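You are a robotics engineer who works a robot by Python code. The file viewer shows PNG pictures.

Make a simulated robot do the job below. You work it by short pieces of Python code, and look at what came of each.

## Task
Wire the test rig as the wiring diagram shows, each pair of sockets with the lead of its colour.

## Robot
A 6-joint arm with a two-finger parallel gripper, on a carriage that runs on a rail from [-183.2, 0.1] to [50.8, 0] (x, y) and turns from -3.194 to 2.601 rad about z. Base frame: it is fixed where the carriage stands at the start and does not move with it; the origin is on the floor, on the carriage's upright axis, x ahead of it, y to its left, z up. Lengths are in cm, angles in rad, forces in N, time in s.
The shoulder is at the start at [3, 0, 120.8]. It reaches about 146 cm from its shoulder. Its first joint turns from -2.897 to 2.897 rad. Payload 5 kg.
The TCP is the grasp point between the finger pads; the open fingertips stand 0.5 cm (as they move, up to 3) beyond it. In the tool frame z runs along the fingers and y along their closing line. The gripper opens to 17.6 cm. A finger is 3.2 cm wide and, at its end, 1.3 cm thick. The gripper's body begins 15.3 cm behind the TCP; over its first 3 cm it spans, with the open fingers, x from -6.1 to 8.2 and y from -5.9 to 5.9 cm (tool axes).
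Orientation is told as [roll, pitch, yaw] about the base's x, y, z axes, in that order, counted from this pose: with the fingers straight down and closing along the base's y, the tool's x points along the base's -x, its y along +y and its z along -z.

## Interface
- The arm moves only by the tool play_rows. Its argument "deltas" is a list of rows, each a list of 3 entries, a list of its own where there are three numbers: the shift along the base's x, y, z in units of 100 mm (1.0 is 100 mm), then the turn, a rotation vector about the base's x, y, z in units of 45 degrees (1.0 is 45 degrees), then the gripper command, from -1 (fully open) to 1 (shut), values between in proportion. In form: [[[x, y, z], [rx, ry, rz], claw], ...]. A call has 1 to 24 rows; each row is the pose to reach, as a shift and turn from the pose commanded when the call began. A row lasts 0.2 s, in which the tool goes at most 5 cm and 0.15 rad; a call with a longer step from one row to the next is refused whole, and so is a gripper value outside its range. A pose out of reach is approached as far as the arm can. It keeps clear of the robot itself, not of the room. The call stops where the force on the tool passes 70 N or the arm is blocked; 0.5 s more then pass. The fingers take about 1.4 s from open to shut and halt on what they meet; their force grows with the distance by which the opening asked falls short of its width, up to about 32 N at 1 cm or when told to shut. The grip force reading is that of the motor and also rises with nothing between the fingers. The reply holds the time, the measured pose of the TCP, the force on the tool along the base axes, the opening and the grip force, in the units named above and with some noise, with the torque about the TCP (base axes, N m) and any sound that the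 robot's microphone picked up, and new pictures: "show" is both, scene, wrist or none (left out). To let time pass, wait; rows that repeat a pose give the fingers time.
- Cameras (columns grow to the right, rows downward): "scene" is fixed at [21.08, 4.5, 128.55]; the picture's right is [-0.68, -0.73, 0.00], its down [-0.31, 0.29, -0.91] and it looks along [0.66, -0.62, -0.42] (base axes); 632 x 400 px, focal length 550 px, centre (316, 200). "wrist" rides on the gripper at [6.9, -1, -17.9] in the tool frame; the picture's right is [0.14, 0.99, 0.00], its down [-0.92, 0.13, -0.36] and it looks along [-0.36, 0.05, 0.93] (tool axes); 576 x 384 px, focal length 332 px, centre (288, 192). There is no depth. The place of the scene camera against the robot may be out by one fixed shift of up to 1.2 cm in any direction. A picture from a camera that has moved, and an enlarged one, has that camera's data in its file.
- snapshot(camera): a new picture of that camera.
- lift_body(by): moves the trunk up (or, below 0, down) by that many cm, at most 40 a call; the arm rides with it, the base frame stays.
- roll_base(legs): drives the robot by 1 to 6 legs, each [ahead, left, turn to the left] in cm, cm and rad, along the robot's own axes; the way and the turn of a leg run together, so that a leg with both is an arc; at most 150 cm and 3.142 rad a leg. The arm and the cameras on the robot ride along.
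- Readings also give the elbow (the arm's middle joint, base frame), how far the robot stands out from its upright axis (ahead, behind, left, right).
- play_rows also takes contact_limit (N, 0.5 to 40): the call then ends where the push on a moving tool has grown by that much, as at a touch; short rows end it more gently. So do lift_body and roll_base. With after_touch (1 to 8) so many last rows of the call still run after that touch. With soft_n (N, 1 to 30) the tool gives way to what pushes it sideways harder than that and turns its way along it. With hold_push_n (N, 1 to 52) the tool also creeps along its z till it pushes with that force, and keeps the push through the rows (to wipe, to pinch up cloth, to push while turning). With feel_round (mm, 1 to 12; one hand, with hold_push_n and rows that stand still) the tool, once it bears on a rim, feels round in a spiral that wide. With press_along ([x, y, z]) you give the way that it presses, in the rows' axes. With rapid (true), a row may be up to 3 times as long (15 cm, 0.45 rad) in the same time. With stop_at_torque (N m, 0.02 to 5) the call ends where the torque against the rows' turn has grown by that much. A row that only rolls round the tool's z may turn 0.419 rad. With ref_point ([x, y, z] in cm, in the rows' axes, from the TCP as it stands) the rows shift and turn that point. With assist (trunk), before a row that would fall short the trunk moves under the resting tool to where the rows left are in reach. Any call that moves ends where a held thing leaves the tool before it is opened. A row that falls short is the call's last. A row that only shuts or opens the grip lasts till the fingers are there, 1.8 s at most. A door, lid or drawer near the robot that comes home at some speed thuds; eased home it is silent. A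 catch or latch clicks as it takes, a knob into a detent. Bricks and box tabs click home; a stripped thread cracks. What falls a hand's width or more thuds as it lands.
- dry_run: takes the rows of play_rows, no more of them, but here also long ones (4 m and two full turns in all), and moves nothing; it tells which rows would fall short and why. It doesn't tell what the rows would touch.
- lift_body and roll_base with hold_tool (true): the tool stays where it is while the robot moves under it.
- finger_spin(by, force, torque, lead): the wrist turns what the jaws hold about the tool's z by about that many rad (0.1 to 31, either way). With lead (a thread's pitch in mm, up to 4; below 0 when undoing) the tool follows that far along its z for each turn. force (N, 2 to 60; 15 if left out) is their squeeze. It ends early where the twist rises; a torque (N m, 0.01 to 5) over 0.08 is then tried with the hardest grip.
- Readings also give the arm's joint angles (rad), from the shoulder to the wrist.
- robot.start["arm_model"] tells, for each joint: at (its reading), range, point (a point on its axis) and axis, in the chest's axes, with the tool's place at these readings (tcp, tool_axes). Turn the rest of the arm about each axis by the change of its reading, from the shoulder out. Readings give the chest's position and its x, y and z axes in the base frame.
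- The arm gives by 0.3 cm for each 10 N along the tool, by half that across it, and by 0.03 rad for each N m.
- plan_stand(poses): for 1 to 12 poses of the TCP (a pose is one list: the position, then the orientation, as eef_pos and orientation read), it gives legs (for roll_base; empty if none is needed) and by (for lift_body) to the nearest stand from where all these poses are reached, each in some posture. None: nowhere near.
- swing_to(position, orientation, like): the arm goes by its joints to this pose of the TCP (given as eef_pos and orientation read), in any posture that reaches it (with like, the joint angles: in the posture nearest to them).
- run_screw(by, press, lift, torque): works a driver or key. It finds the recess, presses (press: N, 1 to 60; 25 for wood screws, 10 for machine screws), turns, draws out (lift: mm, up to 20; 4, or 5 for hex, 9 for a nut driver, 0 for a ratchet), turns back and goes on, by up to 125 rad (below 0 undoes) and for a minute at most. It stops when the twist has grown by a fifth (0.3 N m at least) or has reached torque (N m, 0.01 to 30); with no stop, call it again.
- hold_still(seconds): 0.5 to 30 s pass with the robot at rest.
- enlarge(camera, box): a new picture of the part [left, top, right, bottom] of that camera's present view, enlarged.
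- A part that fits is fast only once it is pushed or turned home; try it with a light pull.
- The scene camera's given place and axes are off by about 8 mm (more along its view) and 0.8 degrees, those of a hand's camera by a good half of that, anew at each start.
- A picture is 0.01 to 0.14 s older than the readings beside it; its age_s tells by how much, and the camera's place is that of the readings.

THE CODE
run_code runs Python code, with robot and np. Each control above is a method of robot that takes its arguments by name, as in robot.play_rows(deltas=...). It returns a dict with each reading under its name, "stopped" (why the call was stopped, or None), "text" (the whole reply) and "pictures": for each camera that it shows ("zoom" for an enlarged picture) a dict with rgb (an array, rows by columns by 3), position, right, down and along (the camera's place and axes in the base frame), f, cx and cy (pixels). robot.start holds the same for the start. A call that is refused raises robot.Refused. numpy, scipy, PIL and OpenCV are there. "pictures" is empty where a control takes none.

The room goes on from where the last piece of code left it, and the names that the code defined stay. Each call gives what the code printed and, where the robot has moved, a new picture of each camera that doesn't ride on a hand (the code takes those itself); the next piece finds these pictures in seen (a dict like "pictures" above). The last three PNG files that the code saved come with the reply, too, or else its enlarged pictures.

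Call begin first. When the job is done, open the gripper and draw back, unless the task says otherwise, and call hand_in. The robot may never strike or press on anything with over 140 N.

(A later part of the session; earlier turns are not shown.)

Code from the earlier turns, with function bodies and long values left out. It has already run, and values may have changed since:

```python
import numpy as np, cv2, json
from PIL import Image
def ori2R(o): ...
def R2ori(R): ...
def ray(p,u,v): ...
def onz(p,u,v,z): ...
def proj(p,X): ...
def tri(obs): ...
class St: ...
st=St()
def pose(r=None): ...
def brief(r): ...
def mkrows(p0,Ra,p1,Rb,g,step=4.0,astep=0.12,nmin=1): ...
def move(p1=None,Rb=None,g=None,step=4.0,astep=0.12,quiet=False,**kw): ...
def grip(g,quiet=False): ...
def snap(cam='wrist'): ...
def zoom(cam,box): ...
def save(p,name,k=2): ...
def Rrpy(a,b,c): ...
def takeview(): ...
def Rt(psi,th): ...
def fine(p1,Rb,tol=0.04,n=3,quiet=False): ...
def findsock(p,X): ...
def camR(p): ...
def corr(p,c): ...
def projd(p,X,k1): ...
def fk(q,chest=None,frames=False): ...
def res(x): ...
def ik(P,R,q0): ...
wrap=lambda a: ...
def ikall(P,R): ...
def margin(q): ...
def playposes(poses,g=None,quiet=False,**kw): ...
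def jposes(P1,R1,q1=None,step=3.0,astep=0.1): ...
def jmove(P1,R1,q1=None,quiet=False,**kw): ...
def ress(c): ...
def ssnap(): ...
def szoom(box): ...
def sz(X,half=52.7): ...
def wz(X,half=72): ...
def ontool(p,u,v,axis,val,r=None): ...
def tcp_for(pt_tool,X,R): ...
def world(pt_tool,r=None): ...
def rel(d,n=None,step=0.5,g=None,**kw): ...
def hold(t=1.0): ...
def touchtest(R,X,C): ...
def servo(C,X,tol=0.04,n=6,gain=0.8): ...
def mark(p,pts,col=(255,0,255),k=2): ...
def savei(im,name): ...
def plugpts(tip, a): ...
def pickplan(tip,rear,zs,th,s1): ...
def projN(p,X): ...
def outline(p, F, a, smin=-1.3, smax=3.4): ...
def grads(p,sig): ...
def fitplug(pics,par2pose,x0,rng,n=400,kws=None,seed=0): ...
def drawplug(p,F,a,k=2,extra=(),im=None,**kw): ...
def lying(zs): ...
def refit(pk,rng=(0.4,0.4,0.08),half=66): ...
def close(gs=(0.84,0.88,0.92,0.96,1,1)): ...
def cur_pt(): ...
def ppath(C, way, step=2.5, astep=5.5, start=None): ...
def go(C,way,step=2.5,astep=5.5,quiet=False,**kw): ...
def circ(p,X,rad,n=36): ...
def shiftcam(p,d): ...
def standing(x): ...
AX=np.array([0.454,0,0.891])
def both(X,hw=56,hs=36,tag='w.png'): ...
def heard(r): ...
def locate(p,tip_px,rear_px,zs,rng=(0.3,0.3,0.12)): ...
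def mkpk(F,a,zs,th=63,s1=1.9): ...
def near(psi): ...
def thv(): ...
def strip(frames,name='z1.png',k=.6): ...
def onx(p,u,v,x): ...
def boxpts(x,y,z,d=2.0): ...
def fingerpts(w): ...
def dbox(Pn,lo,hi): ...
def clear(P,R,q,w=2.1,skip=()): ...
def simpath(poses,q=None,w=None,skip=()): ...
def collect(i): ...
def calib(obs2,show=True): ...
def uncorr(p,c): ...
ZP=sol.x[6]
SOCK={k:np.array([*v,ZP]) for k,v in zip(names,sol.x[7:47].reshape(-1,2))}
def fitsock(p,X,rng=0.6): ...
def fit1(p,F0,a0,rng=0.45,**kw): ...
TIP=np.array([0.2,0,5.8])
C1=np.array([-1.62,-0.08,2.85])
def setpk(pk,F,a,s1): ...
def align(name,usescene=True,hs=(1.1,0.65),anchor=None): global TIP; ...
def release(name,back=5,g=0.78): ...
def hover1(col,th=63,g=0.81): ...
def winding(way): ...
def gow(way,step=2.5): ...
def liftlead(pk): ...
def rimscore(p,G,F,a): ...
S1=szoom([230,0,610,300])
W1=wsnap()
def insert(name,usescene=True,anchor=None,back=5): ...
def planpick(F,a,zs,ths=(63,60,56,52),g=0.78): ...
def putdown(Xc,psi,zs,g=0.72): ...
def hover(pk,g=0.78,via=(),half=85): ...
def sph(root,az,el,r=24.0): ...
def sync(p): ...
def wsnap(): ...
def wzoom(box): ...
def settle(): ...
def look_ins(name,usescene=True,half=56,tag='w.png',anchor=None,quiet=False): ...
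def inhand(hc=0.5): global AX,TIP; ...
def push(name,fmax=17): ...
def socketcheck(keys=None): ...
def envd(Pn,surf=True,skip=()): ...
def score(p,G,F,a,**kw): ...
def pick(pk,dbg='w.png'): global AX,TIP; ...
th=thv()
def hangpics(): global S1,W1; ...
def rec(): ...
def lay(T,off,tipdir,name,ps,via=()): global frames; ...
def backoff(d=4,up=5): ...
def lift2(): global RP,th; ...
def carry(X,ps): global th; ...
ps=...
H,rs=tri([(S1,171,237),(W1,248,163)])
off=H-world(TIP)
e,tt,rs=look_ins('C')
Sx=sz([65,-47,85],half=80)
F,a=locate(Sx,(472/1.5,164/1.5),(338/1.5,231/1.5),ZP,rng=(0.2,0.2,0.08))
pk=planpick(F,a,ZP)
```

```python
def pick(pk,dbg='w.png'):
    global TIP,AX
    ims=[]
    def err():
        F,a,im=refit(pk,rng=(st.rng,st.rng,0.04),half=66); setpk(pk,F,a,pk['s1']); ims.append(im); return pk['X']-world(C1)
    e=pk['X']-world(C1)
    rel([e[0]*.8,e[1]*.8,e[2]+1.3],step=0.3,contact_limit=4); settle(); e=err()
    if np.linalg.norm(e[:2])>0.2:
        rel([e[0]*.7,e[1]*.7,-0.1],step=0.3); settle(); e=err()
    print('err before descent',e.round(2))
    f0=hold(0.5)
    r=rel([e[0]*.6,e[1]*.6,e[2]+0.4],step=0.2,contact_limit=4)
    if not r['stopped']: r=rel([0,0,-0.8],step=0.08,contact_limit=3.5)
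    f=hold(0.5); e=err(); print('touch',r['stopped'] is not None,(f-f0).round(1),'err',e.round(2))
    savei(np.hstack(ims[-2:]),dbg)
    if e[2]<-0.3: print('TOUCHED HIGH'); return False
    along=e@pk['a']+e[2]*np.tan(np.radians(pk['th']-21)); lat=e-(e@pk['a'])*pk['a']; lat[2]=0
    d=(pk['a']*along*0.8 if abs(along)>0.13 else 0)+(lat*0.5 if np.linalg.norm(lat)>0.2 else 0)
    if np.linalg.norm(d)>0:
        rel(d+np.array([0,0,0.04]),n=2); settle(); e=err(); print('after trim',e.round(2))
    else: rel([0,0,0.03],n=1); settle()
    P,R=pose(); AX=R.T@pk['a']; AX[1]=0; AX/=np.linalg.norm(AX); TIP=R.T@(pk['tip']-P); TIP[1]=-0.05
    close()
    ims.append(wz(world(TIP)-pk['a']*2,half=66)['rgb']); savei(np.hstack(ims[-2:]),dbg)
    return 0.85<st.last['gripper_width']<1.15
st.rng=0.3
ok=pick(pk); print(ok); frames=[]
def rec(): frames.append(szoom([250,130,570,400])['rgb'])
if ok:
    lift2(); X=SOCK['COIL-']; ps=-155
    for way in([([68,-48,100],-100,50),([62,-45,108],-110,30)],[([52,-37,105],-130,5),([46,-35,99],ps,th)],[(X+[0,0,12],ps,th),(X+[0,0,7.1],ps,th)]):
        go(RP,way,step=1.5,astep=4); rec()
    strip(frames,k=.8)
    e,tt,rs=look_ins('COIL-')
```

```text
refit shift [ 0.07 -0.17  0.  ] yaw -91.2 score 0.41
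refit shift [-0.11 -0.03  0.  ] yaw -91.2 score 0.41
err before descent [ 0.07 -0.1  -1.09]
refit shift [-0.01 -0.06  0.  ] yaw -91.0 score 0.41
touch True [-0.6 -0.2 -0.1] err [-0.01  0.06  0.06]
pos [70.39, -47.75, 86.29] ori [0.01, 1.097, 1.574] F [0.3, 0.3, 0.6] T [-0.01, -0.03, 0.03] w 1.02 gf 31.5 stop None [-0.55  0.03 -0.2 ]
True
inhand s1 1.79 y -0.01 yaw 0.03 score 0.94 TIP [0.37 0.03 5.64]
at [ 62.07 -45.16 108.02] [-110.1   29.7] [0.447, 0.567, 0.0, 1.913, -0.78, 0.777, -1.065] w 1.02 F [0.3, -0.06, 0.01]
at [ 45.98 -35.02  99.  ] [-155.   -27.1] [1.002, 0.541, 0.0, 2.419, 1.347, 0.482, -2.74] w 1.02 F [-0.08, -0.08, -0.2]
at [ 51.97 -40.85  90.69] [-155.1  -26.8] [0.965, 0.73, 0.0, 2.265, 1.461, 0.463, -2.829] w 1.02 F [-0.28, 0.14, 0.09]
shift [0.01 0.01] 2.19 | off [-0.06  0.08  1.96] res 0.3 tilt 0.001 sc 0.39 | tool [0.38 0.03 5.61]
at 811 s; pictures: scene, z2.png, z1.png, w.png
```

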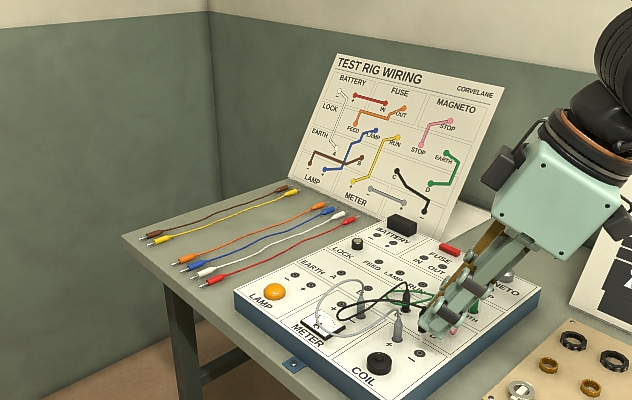

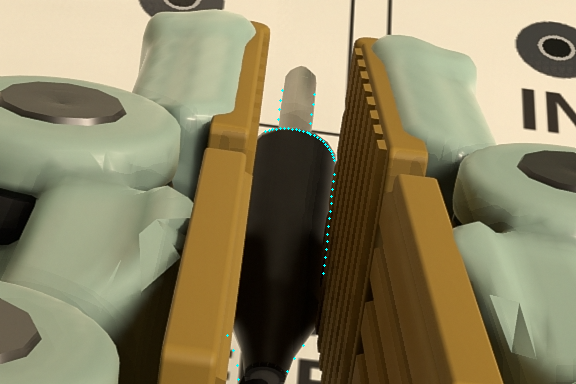

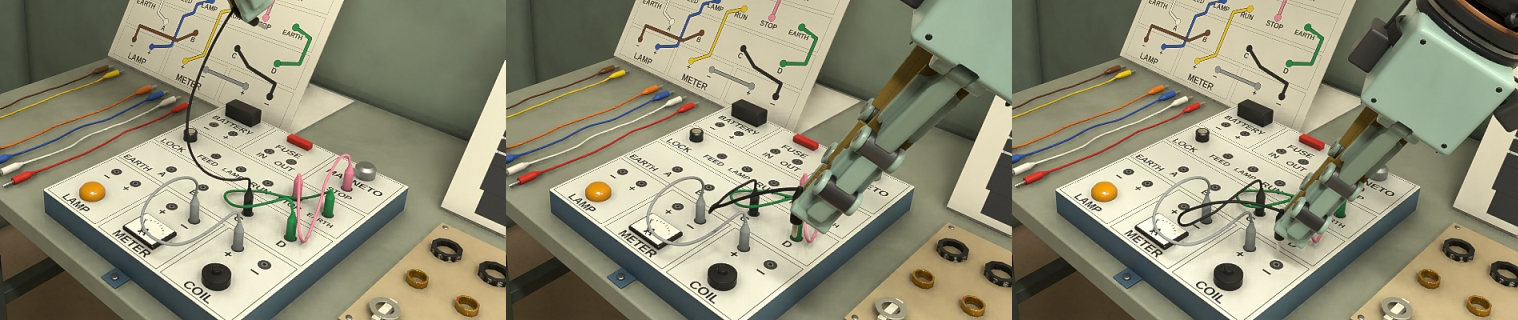

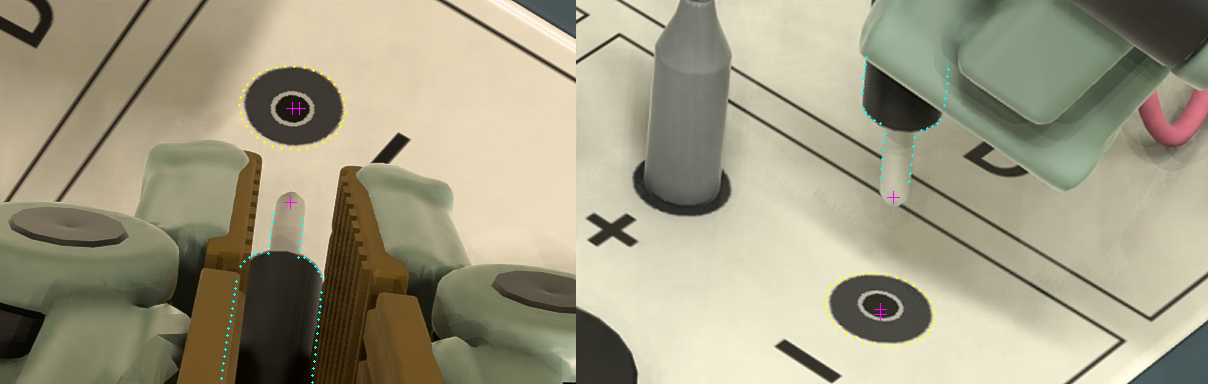

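```python
def survey(X=(64,-49,103),psi=-90):
    st.grip=-0.6
    gow([(np.array(X,float),psi,15)]); settle(); w=wsnap(); save(wz([X[0],-48,ZP],half=170),'z1.png',1.6); return w
if insert('COIL-'):
    backoff(3,9); go(C1,[([58,-44,104],-120,5)],quiet=True); survey()
```

```text
{} 0.05
shift [0.01 0.01] 2.22 | off [-0.06  0.08  1.96] res 0.3 tilt -0.001 sc 0.39 | tool [0.38 0.03 5.61]
shift [-0.04  0.03] 2.24 | off [0.   0.02 1.13] res 0.2 tilt -0.006 sc 0.4 | tool [0.37 0.03 5.64]
shift [-0.04 -0.03] 2.17 | off [0.02 0.04 0.61] res 0.4 tilt -0.001 sc 0.41 | tool [0.38 0.03 5.6 ]
0.0:0 0.1:0 0.3:0 0.5:1 0.5:2 0.8:1 0.9:2 1.0:4 1.0:5 1.1:7 1.1:8 1.5:7 1.6:6* 1.6:8 1.6:12 1.6:17 | snap True f [ 0.9  1.4 17. ] C2 gap 0.2
pull [-0.4 -0.5 -2.5] rise 0.05 [] rest [-0.3  0.9  5.2]
INSERTED
at [ 63.97 -48.91 103.  ] [-89.9  15. ] [0.597, 0.595, 0.0, 1.866, -0.407, 0.567, -1.838] {}
at 854 s; pictures: scene, w.png, z1.png
```

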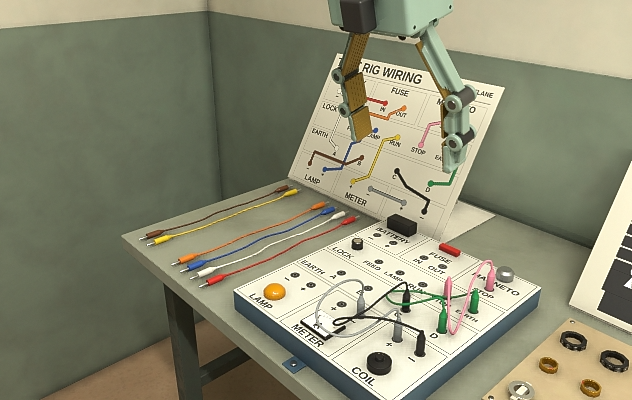

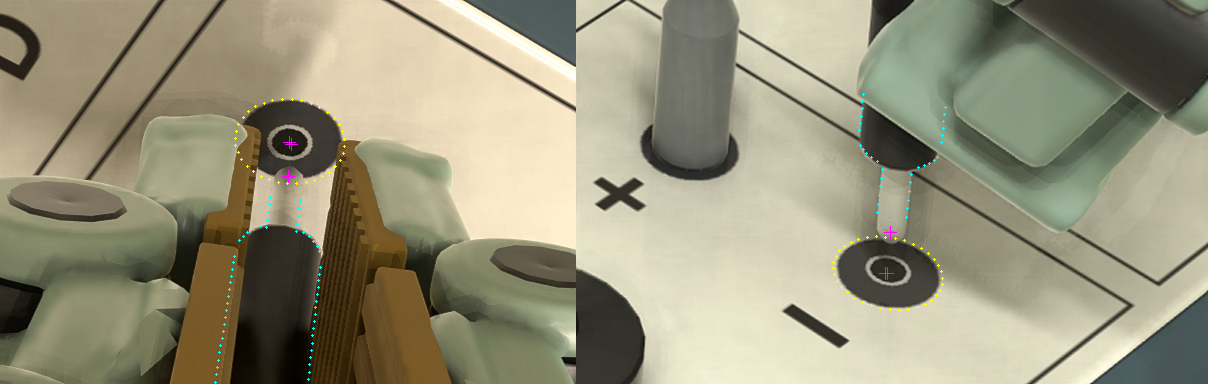

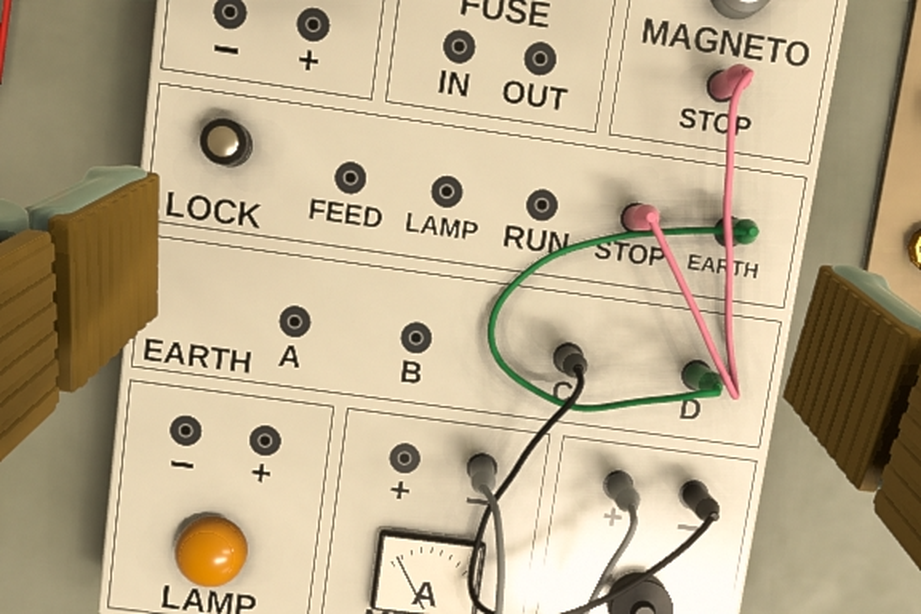

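```python
st.rng=0.28
def fetch(col,X,ps):
    global pk
    pk=hover1(col); pk['s1']=2.0
    hover(pk,g=0.81,via=[([pk['X'][0]-5,-52,100],pk['psi'],50)])
    ok=pick(pk); print('picked',ok)
    if ok: carry(X,ps)
    return ok
ps=-82; fetch('yellow',[70,-56],ps)
```

```text
at [104.12 -63.62  81.9 ] [-88.9  63.2] [0.309, 1.45, 0.0, 0.759, -1.347, 1.052, -1.075] {}
refit shift [0.06 0.22 0.  ] yaw -89.9 score 0.48
[-0.0801  0.318  -1.8962] 1.68
refit shift [-0.07  0.13  0.  ] yaw -90.0 score 0.48
err before descent [ 0.05  0.12 -1.35]
refit shift [0.03 0.03 0.  ] yaw -89.9 score 0.47
touch True [-0.4 -0.6  1. ] err [-0.08  0.2   0.14]
pos [103.96, -61.56, 82.73] ori [-0.002, 1.1, 1.587] F [-0.9, 0.9, 0.3] T [0.0, -0.01, 0.02] w 1.05 gf 31.5 stop None [ 0.1  -0.21 -0.02]
picked True
at [102.1  -41.34 115.06] [-89.  63.] [0.099, 0.974, 0.0, 1.147, -1.211, 1.239, -1.11] w 1.05 F [-0.08, -0.03, -0.51]
inhand s1 2.01 y -0.02 yaw 0.02 score 1.18 TIP [0.45 0.01 5.85]
at [ 69.82 -56.14 115.25] [-81.6 -26.9] [0.812, 0.911, 0.0, 0.901, 0.262, 1.719, -2.538] w 1.05 F [-0.02, -0.05, -0.24]
at 887 s; pictures: scene, w.png, z2.png, z1.png
```

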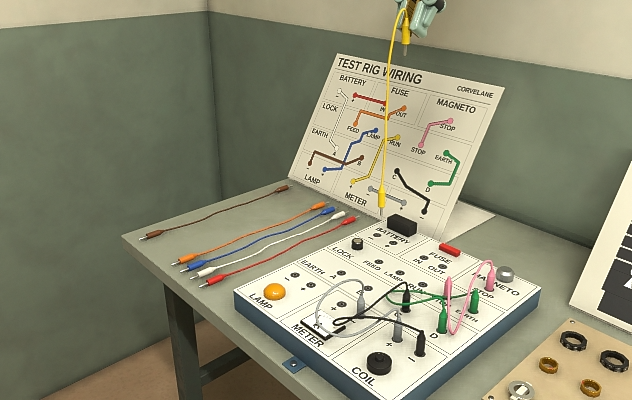

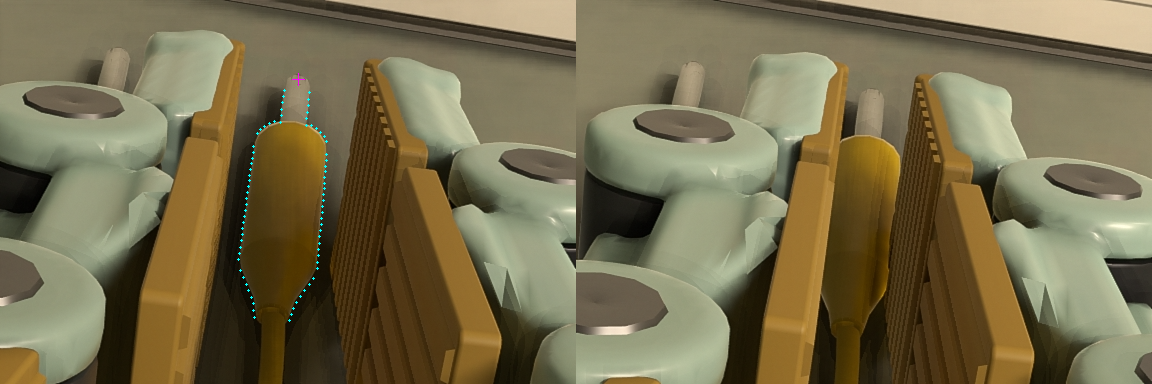

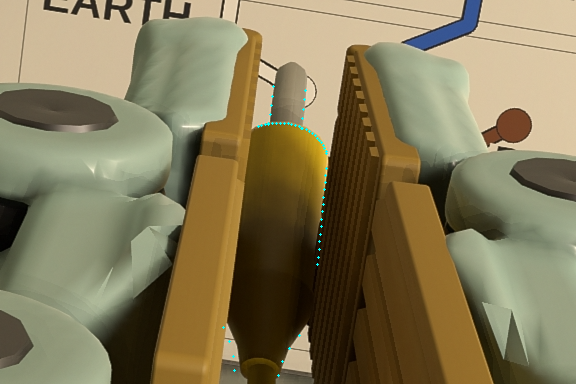

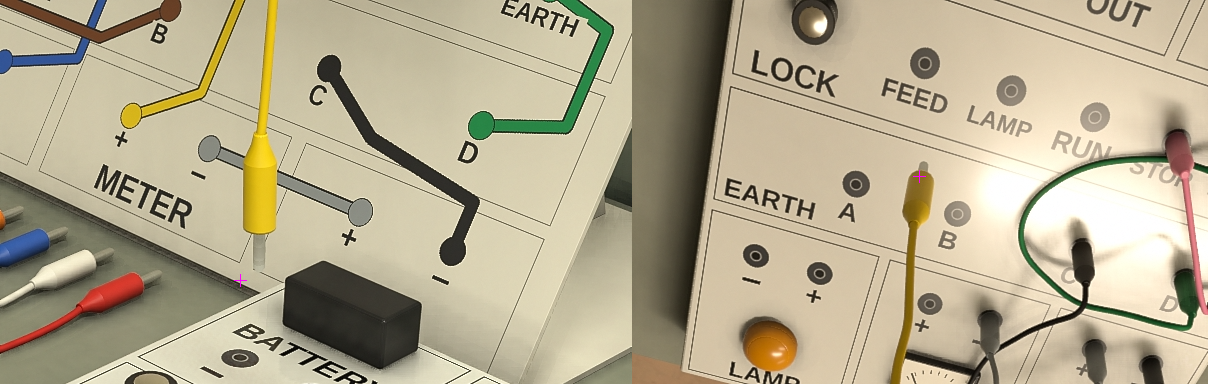

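```python
H,rs=tri([(S1,259,270),(W1,292,162)]); off=H-world(TIP); print(H,rs,off)
lay([71,-52,ZP],off,90,'RUN',ps)
e,tt,rs=look_ins('RUN')
```

```text
[ 69.1917 -52.4689  92.0881] [array([-2. , -0.6]), array([ 1.6, -0.6])] [ -0.8247   3.6658 -23.0988]
shift [-0.09  0.11] 1.63 | off [ 0.   -0.03  1.9 ] res 0.8 tilt -0.005 sc 0.44 | tool [0.47 0.   5.77]
at 899 s; pictures: scene, z1.png, w.png
```

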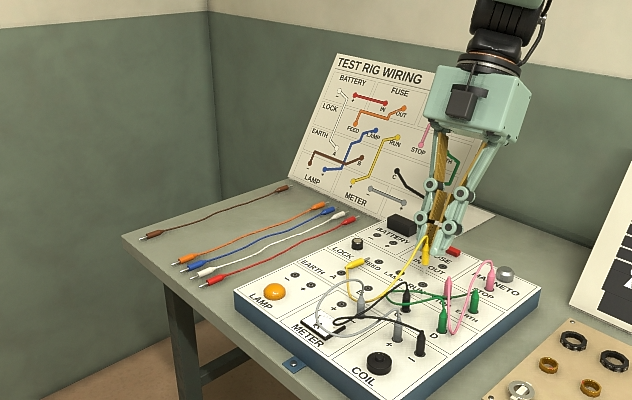

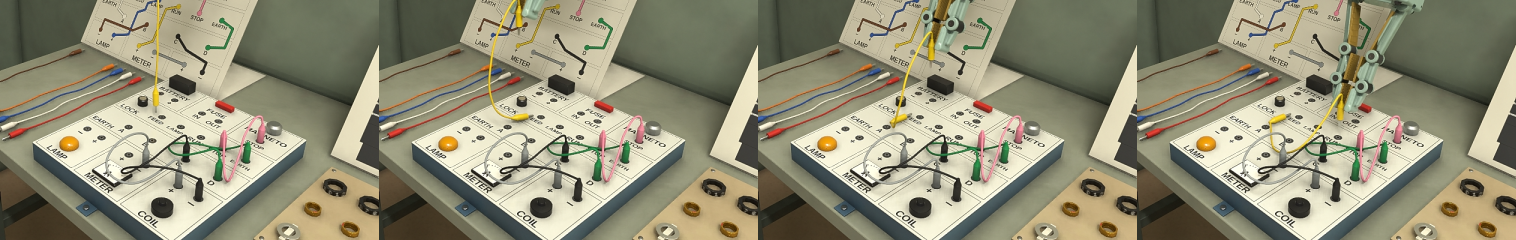

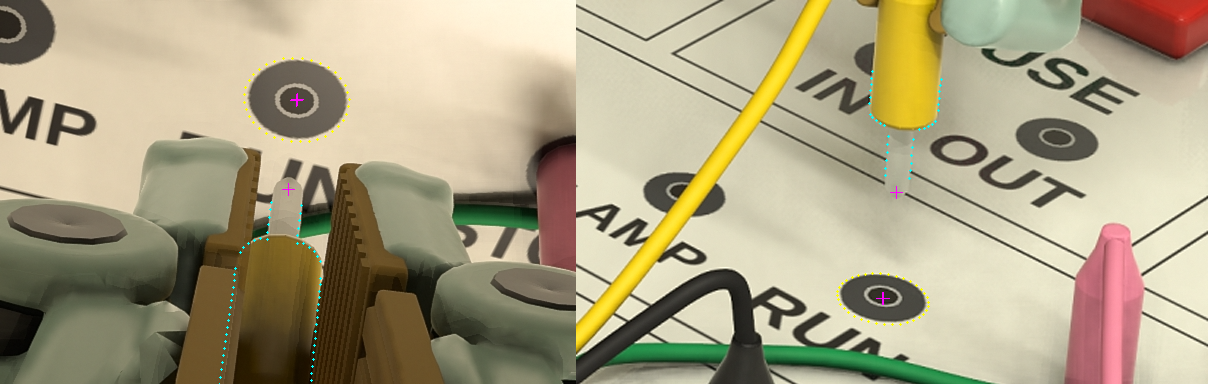

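```python
if insert('RUN'): backoff(3,9)
Sx=sz([67,-48,85],half=80); save(Sx,'z1.png',1.5)
```

```text
{'finger-STOP': 1.1} 0.26
shift [-0.09  0.11] 1.63 | off [ 0.   -0.03  1.9 ] res 0.8 tilt -0.005 sc 0.44 | tool [0.47 0.   5.77]
shift [-0.08 -0.02] 1.73 | off [ 0.03 -0.09  1.2 ] res 0.7 tilt 0.0 sc 0.45 | tool [0.48 0.   5.75]
shift [0.09 0.01] 1.73 | off [-0.   -0.01  0.7 ] res 0.4 tilt -0.005 sc 0.45 | tool [0.48 0.   5.75]
0.1:-0 0.2:0 0.3:0 0.4:2 0.5:3 0.7:2 0.9:3 1.0:4 1.0:6 1.1:7 1.1:8 1.4:7 1.5:7* 1.5:9 1.5:15 | snap True f [-0.8  1.5 14.7] C2 gap 0.49
pull [-1.1 -0.5 -2.7] rise -0.0 [] rest [-2.7  1.4  1.7]
INSERTED
at 936 s; pictures: scene, w.png, z1.png
```

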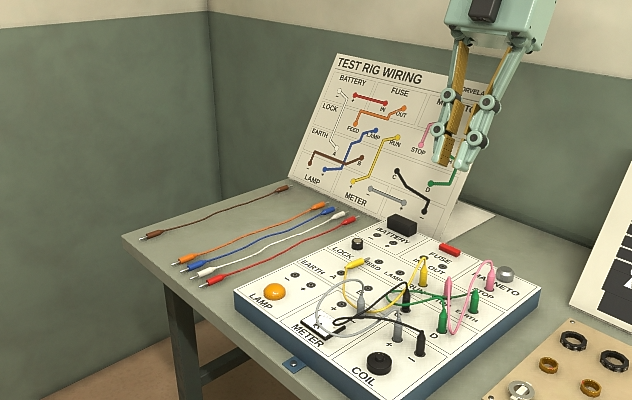

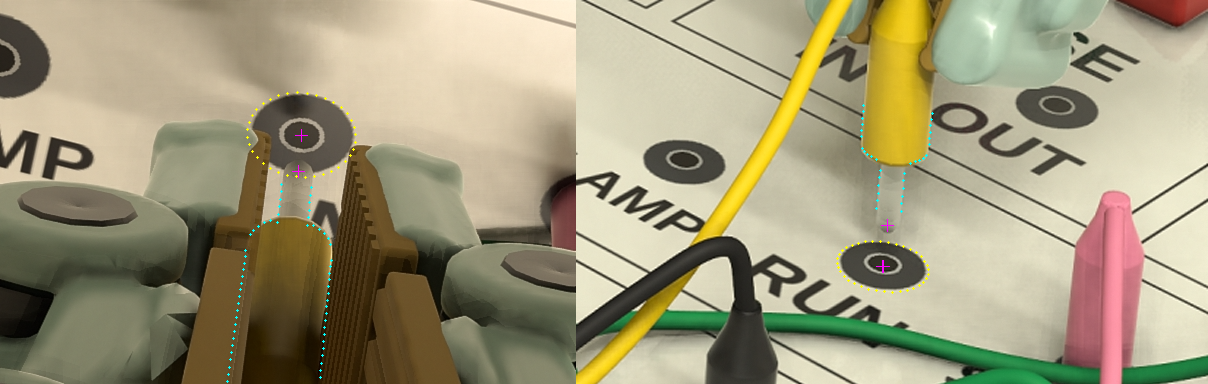

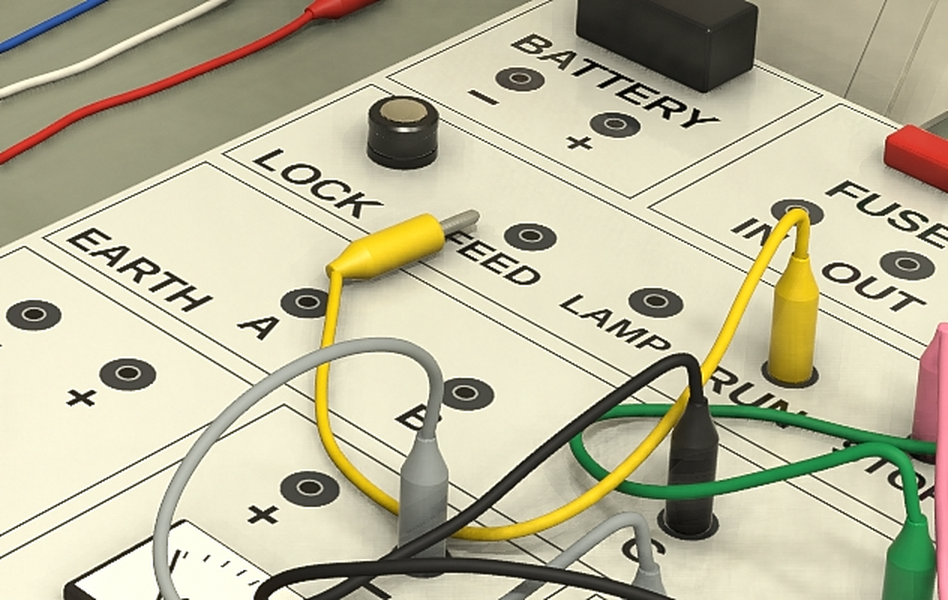

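```python
F,a=locate(Sx,(479/1.5,215/1.5),(330/1.5,273/1.5),ZP,rng=(0.2,0.2,0.08))
pk=planpick(F,a,ZP); ok=False
if pk:
    hover(pk,via=[([66,-46,102],-95,30)]); ok=pick(pk); print(ok)
frames=[]
if ok:
    lift2(); X=SOCK['MET+']; ps=-90
    for way in([([70,-48,99],-100,50),([63,-45,108],-110,30)],[([54,-37,102],-110,0),([55,-34,98],-100,th)],[([62,-35,98],ps,th)],[(X+[0,0,13],ps,th),(X+[0,0,7.1],ps,th)]):
        go(RP,way,step=1.5,astep=4,quiet=True); rec()
    strip(frames,k=.7)
    e,tt,rs=look_ins('MET+')
```

```text
len 5.02 F [ 70.88 -50.63  84.09] yaw -97.6 score 0.48
63 {'ok': True, 'margin': 0.73, 'jump': 0.0, 'min6': 1.09, 'q': array([ 0.24,  1.1 ,  0.  ,  1.84, -1.57,  1.09, -0.24]), 'near': {'body-lamp': 3.0}}
at [ 71.12 -48.76  85.79] [-97.5  62.6] [0.239, 1.061, 0.0, 1.847, -1.553, 1.086, -0.269] {}
refit shift [0.17 0.03 0.  ] yaw -96.8 score 0.47
[ 0.1165 -0.0968 -2.2093] 1.91
refit shift [-0.03 -0.07  0.  ] yaw -96.9 score 0.47
err before descent [ 0.04 -0.04 -1.28]
refit shift [-0.02  0.09  0.  ] yaw -96.9 score 0.47
touch True [-0.  -0.3  0.4] err [0.   0.1  0.02]
pos [71.3, -46.99, 86.25] ori [0.011, 1.093, 1.449] F [-0.6, 0.1, -0.2] T [-0.01, -0.01, 0.01] w 0.98 gf 31.8 stop None [ 0.27 -0.01  0.15]
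True
inhand s1 1.90 y -0.04 yaw 0.01 score 1.15 TIP [ 0.43 -0.03  5.73]
shift [-0.05 -0.07] 1.95 | off [-0.04 -0.06  2.14] res 1.3 tilt 0.064 sc 0.47 | tool [ 0.46 -0.03  5.61]
at 968 s; pictures: scene, z2.png, z1.png, w.png
```

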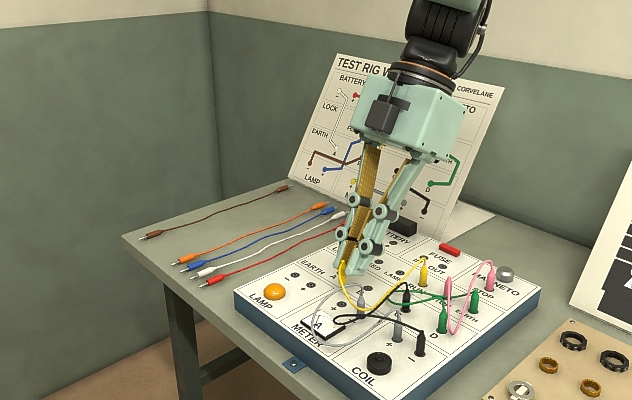

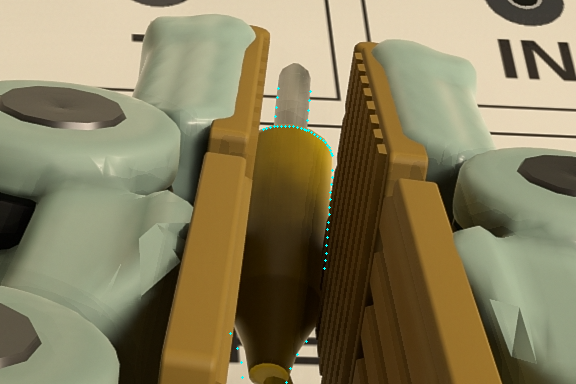

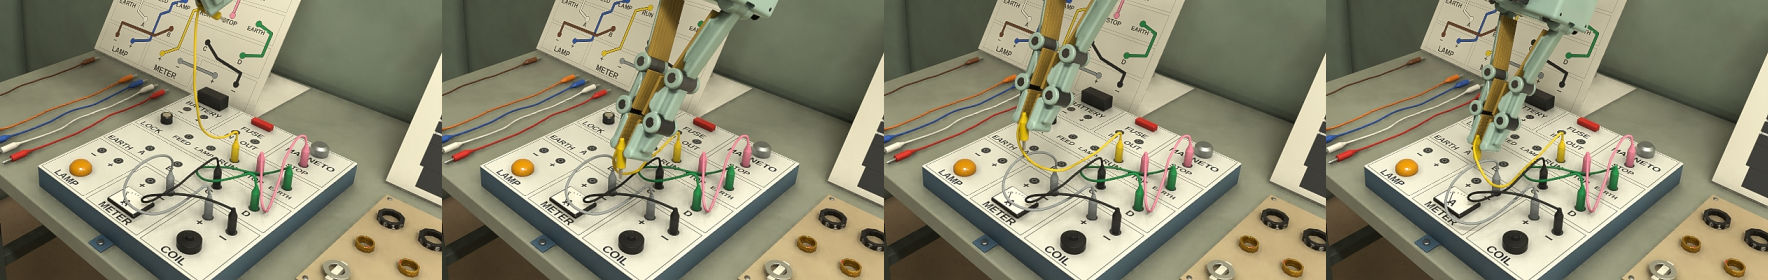

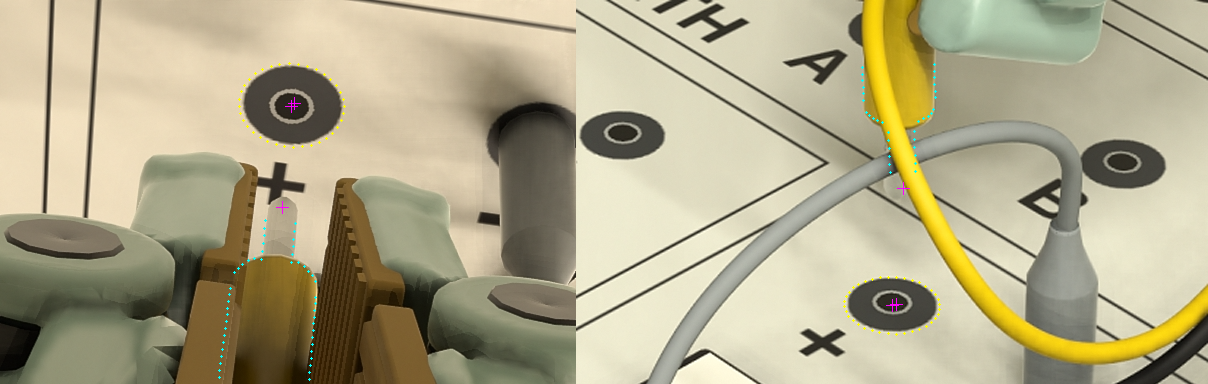

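```python
if insert('MET+',usescene=False):
    backoff(3,9); go(C1,[([66,-46,104],-90,5)],quiet=True); survey((67,-51,103))
```

```text
{'finger-MET-': 0.5} 0.36
shift [-0.05 -0.07] 1.93 | off [-0.01  0.04  2.06] res 0.0 tilt 0 sc 0 | tool [ 0.43 -0.03  5.73]
shift [-0.09 -0.2 ] 2.03 | off [-0.05 -0.07  1.15] res 0.0 tilt 0 sc 0 | tool [ 0.43 -0.03  5.73]
shift [-0.19 -0.12] 1.95 | off [-0.05  0.02  0.53] res 0.0 tilt 0 sc 0 | tool [ 0.43 -0.03  5.73]
0.0:0 0.2:0 0.4:0 0.4:2 0.5:3 0.7:2 0.9:2 0.9:3 1.0:5 1.1:7 1.2:9 1.3:7 1.6:7* 1.6:10 1.6:15 | snap True f [ 0.9  1.8 15.3] C2 gap 0.34
pull [ 0.2  0.3 -2.7] rise 0.0 [] rest [-0.8  0.1  5.2]
INSERTED
at [ 67.07 -51.09 103.04] [-89.9  15.2] [0.597, 0.637, 0.0, 1.773, -0.38, 0.616, -1.869] {}
at 1007 s; pictures: scene, w.png, z1.png
```

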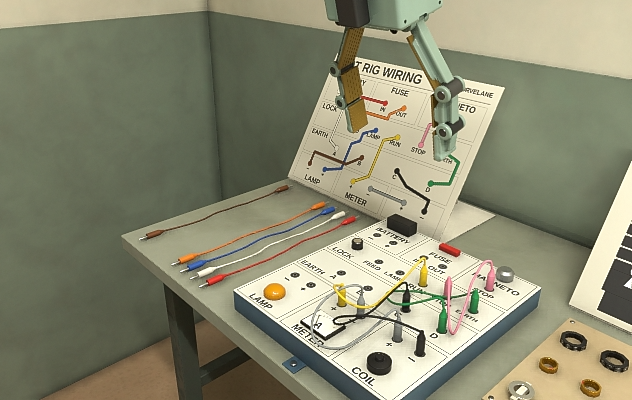

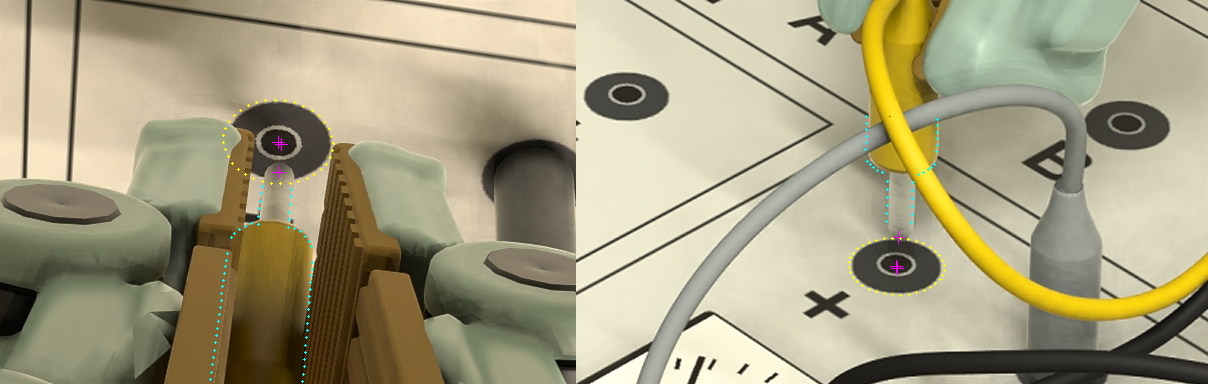

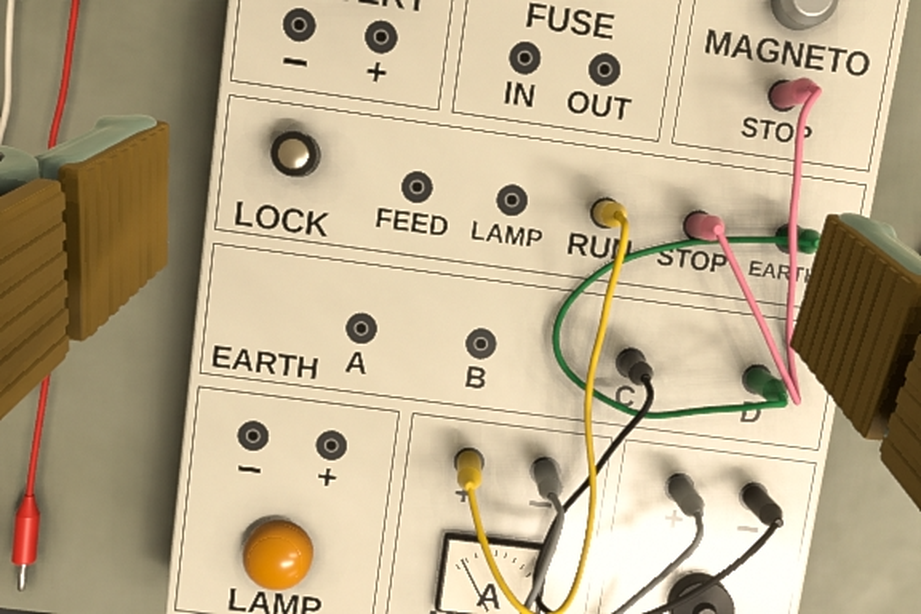

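```python
r=robot.roll_base(legs=[[12,0,0]]); st.last=r; print(r['chest position'],r['stopped']); settle()
pk=hover1('brown'); pk['s1']=2.0
hover(pk,g=0.79,via=[([97,-52,100],pk['psi'],50)])
savei(np.array(Image.open('w.png'))[:,:576],'z1.png')
ok=pick(pk); print('picked',ok)
if ok:
    liftlead(pk); savei(inhand(),'z2.png'); th=thv()
    go(TIP,[([94,-46,120],-92,45)],step=2)
    r=robot.roll_base(legs=[[-st.last['chest position'][0]+0.2,0,0]]); st.last=r; print(r['chest position'],r['stopped']); settle()
    ps=-88
    go(TIP,[([72,-55,115],ps,th)],step=2,astep=4);hold(3); hangpics()
```

```text
[12.05, 0.07, 120.78] None
at [107.16 -63.43  82.19] [-89.1  62.9] [0.333, 1.3, 0.0, 1.157, -1.51, 0.993, -0.787] {}
refit shift [-0.13  0.41  0.  ] yaw -90.1 score 0.44
[-0.1856  0.1276 -2.1361] 1.81
refit shift [ 0.02 -0.27  0.  ] yaw -90.1 score 0.45
err before descent [-0.08 -0.01 -1.39]
refit shift [0.   0.14 0.  ] yaw -90.0 score 0.44
touch True [ 0.2 -0.7  0.6] err [0.07 0.04 0.1 ]
pos [106.91, -61.5, 82.67] ori [-0.001, 1.096, 1.585] F [-0.4, -0.5, -0.5] T [0.0, -0.01, -0.01] w 1.01 gf 31.6 stop None [-0.31  0.2  -0.2 ]
picked True
at [104.88 -41.38 114.97] [-89.1  62.6] [0.108, 0.843, 0.0, 1.447, -1.269, 1.175, -0.944] w 1.01 F [-0.19, 0.01, -0.46]
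inhand s1 2.01 y -0.02 yaw 0.02 score 0.93 TIP [0.48 0.01 5.83]
at [ 94.12 -45.99 119.91] [-92.   45.1] [0.22, 0.616, 0.0, 1.583, -0.956, 1.023, -1.197] w 1.01 F [0.25, 0.13, -0.16]
[0.2, -0.08, 120.74] None
at [ 72.01 -55.04 115.07] [-88.1 -27.2] [0.805, 0.902, 0.0, 0.922, 0.311, 1.677, -2.433] w 1.01 F [-0.35, 0.09, -0.76]
at 1049 s; pictures: scene, w.png, z2.png, z1.png
```

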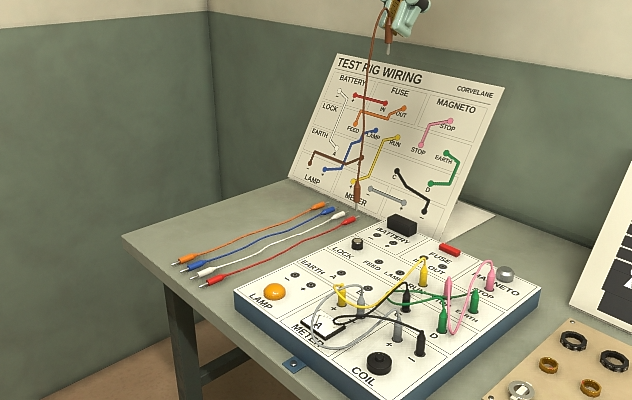

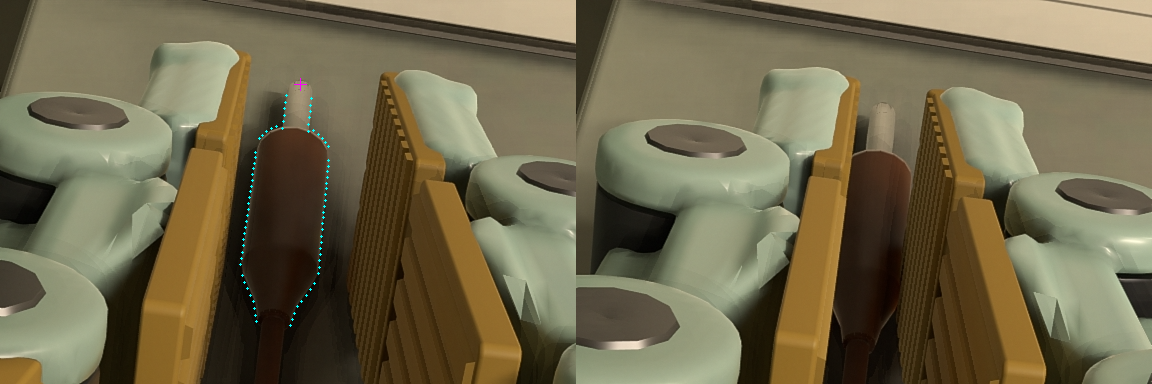

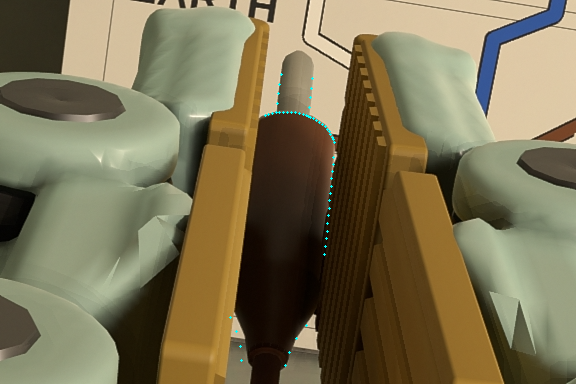

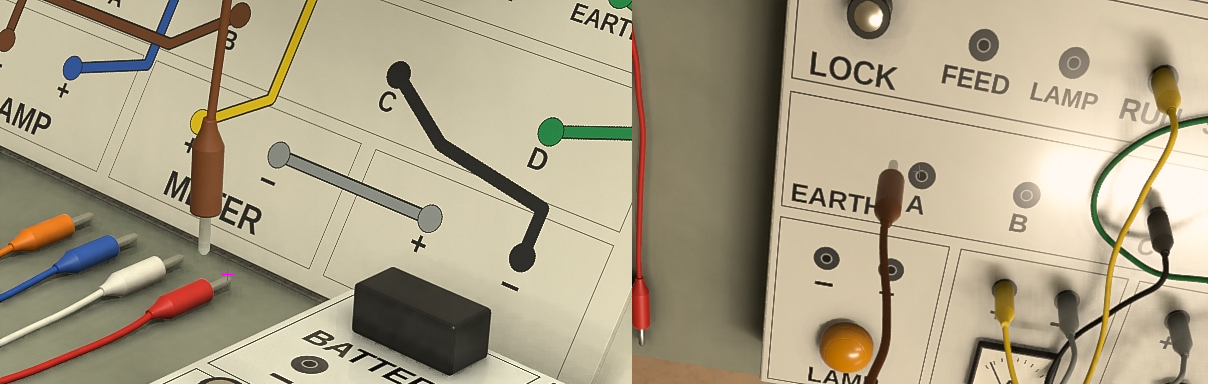

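```python
H,rs=tri([(S1,205,253),(W1,262,160)]); off=H-world(TIP); print(H,rs,off)
lay([74,-50.6,ZP],off,88,'B',ps)
e,tt,rs=look_ins('B')
```

```text
[ 73.1154 -50.8804  91.9838] [array([2.7, 0.9]), array([-2.1,  1.1])] [  1.0183   4.2167 -23.1937]
shift [-0.12 -0.09] 2.05 | off [-0.01 -0.11  2.09] res 0.2 tilt 0.001 sc 0.44 | tool [0.47 0.01 5.85]
at 1060 s; pictures: scene, z1.png, w.png
```

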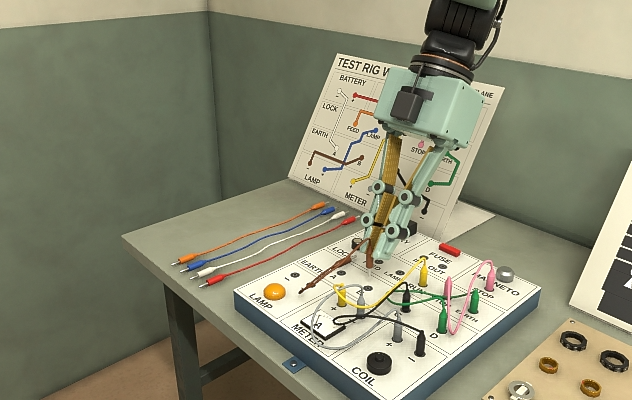

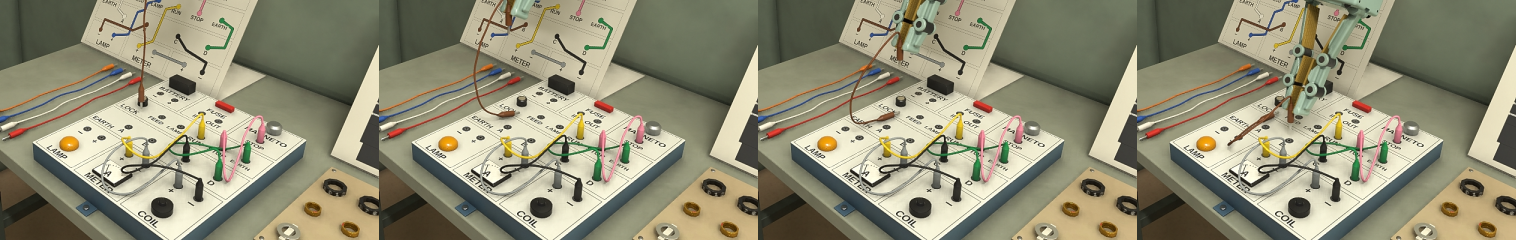

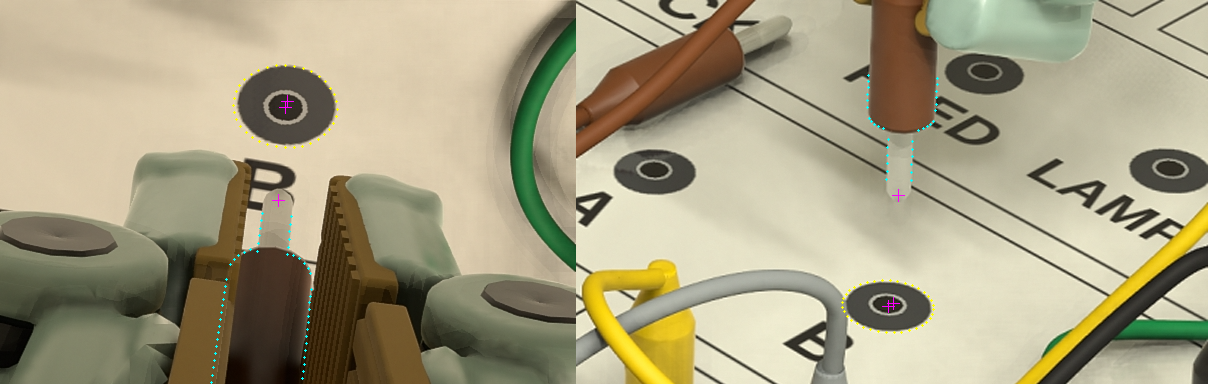

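```python
if insert('B'): backoff(3,9)
Sx=sz([71,-45,85],half=70); save(Sx,'z1.png',1.5)
```

```text
{} 0.36
shift [-0.12 -0.09] 2.06 | off [-0.01 -0.11  2.09] res 0.2 tilt -0.0 sc 0.44 | tool [0.47 0.01 5.85]
shift [-0.14  0.01] 2.02 | off [-0.02 -0.08  1.05] res 0.4 tilt 0.004 sc 0.44 | tool [0.48 0.01 5.8 ]
shift [-0.13 -0.15] 2.1 | off [ 0.06 -0.02  0.63] res 0.1 tilt -0.002 sc 0.43 | tool [0.48 0.01 5.83]
0.1:-0 0.2:0 0.3:0 0.5:2 0.4:3 0.6:2 0.8:2 1.0:3 1.1:5 1.1:7 1.2:8 1.4:7 1.5:7* 1.6:10 1.6:12 | snap True f [-0.8  2.4 12.3] C2 gap 0.44
pull [ 0.6 -0.3 -2.9] rise -0.0 [] rest [-0.1  0.   2.4]
INSERTED
at 1095 s; pictures: scene, w.png, z1.png
```

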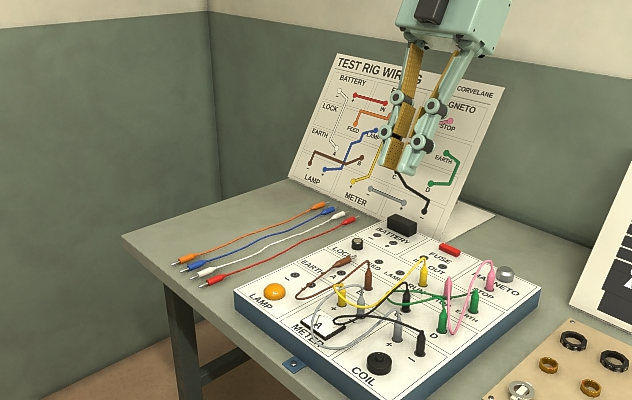

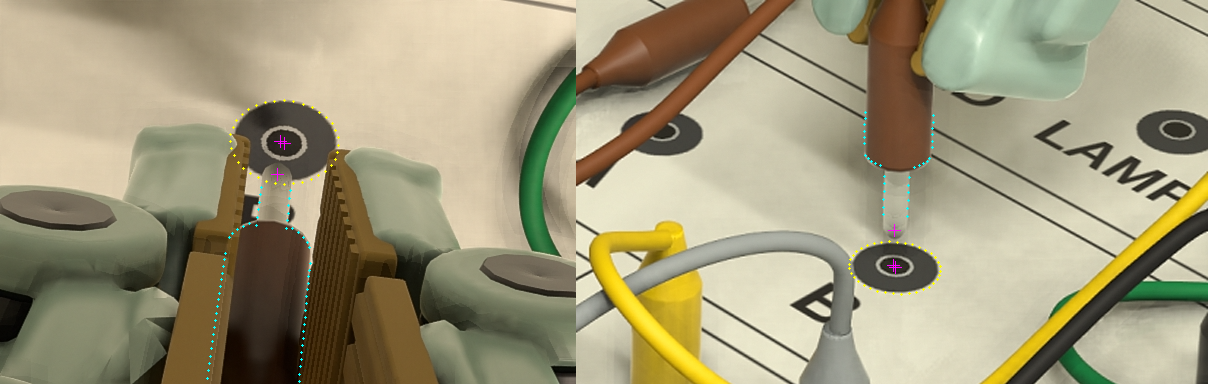

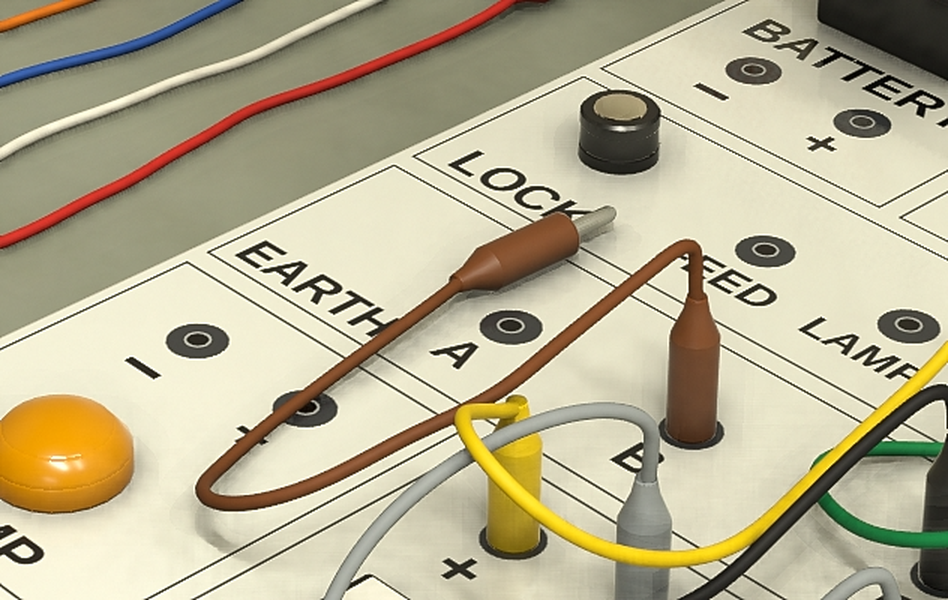

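```python
F,a=locate(Sx,(616/1.5,210/1.5),(455/1.5,283/1.5),ZP,rng=(0.2,0.2,0.08))
pk=planpick(F,a,ZP); ok=False
if pk:
    hover(pk,via=[([70,-46,102],-95,30)]); ok=pick(pk); print(ok)
frames=[]
def rec(): frames.append(szoom([210,130,530,400])['rgb'])
if ok:
    lift2(); X=SOCK['LAMP-']; ps=-95
    for way in([([73,-45,99],-100,50),([68,-38,105],-110,25)],[([64,-29,100],-105,0),([66,-27,97],-100,th)],[([73,-31,96],ps,th)],[(X+[0,0,11],ps,th),(X+[0,0,7.1],ps,th)]):
        go(RP,way,step=1.5,astep=4,quiet=True); rec()
    strip(frames,k=.7)
    e,tt,rs=look_ins('LAMP-')
```

```text
len 5.03 F [ 72.7  -49.57  84.09] yaw -90.7 score 0.45
63 {'ok': True, 'margin': 0.68, 'jump': 0.0, 'min6': 1.07, 'q': array([ 0.23,  1.09,  0.  ,  1.89, -1.7 ,  1.07, -0.18]), 'near': {'body-lamp': 2.5, 'body-MET+': 2.4}}
at [ 72.65 -47.42  85.8 ] [-90.6  63.4] [0.223, 1.056, 0.0, 1.904, -1.688, 1.075, -0.204] {'body-MET+': 3.5}
refit shift [0.12 0.05 0.  ] yaw -92.5 score 0.43
[ 0.149  -0.0248 -2.1821] 1.93
refit shift [-0.06 -0.11  0.  ] yaw -92.3 score 0.43
err before descent [ 0.03 -0.   -1.4 ]
refit shift [0.02 0.16 0.  ] yaw -92.4 score 0.43
touch True [ 0.1 -0.5  0.2] err [-0.12  0.05 -0.  ]
pos [72.79, -45.75, 86.31] ori [0.001, 1.105, 1.558] F [0.3, -0.2, -0.2] T [-0.01, 0.02, 0.01] w 1.03 gf 31.6 stop None [ 0.04 -0.03  0.01]
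True
inhand s1 1.95 y 0.01 yaw 0.03 score 0.88 TIP [0.42 0.05 5.8 ]
shift [ 0.06 -0.19] 2.11 | off [-0.16 -0.2   2.07] res 0.2 tilt 0.009 sc 0.44 | tool [0.43 0.05 5.78]
at 1126 s; pictures: scene, z2.png, z1.png, w.png
```

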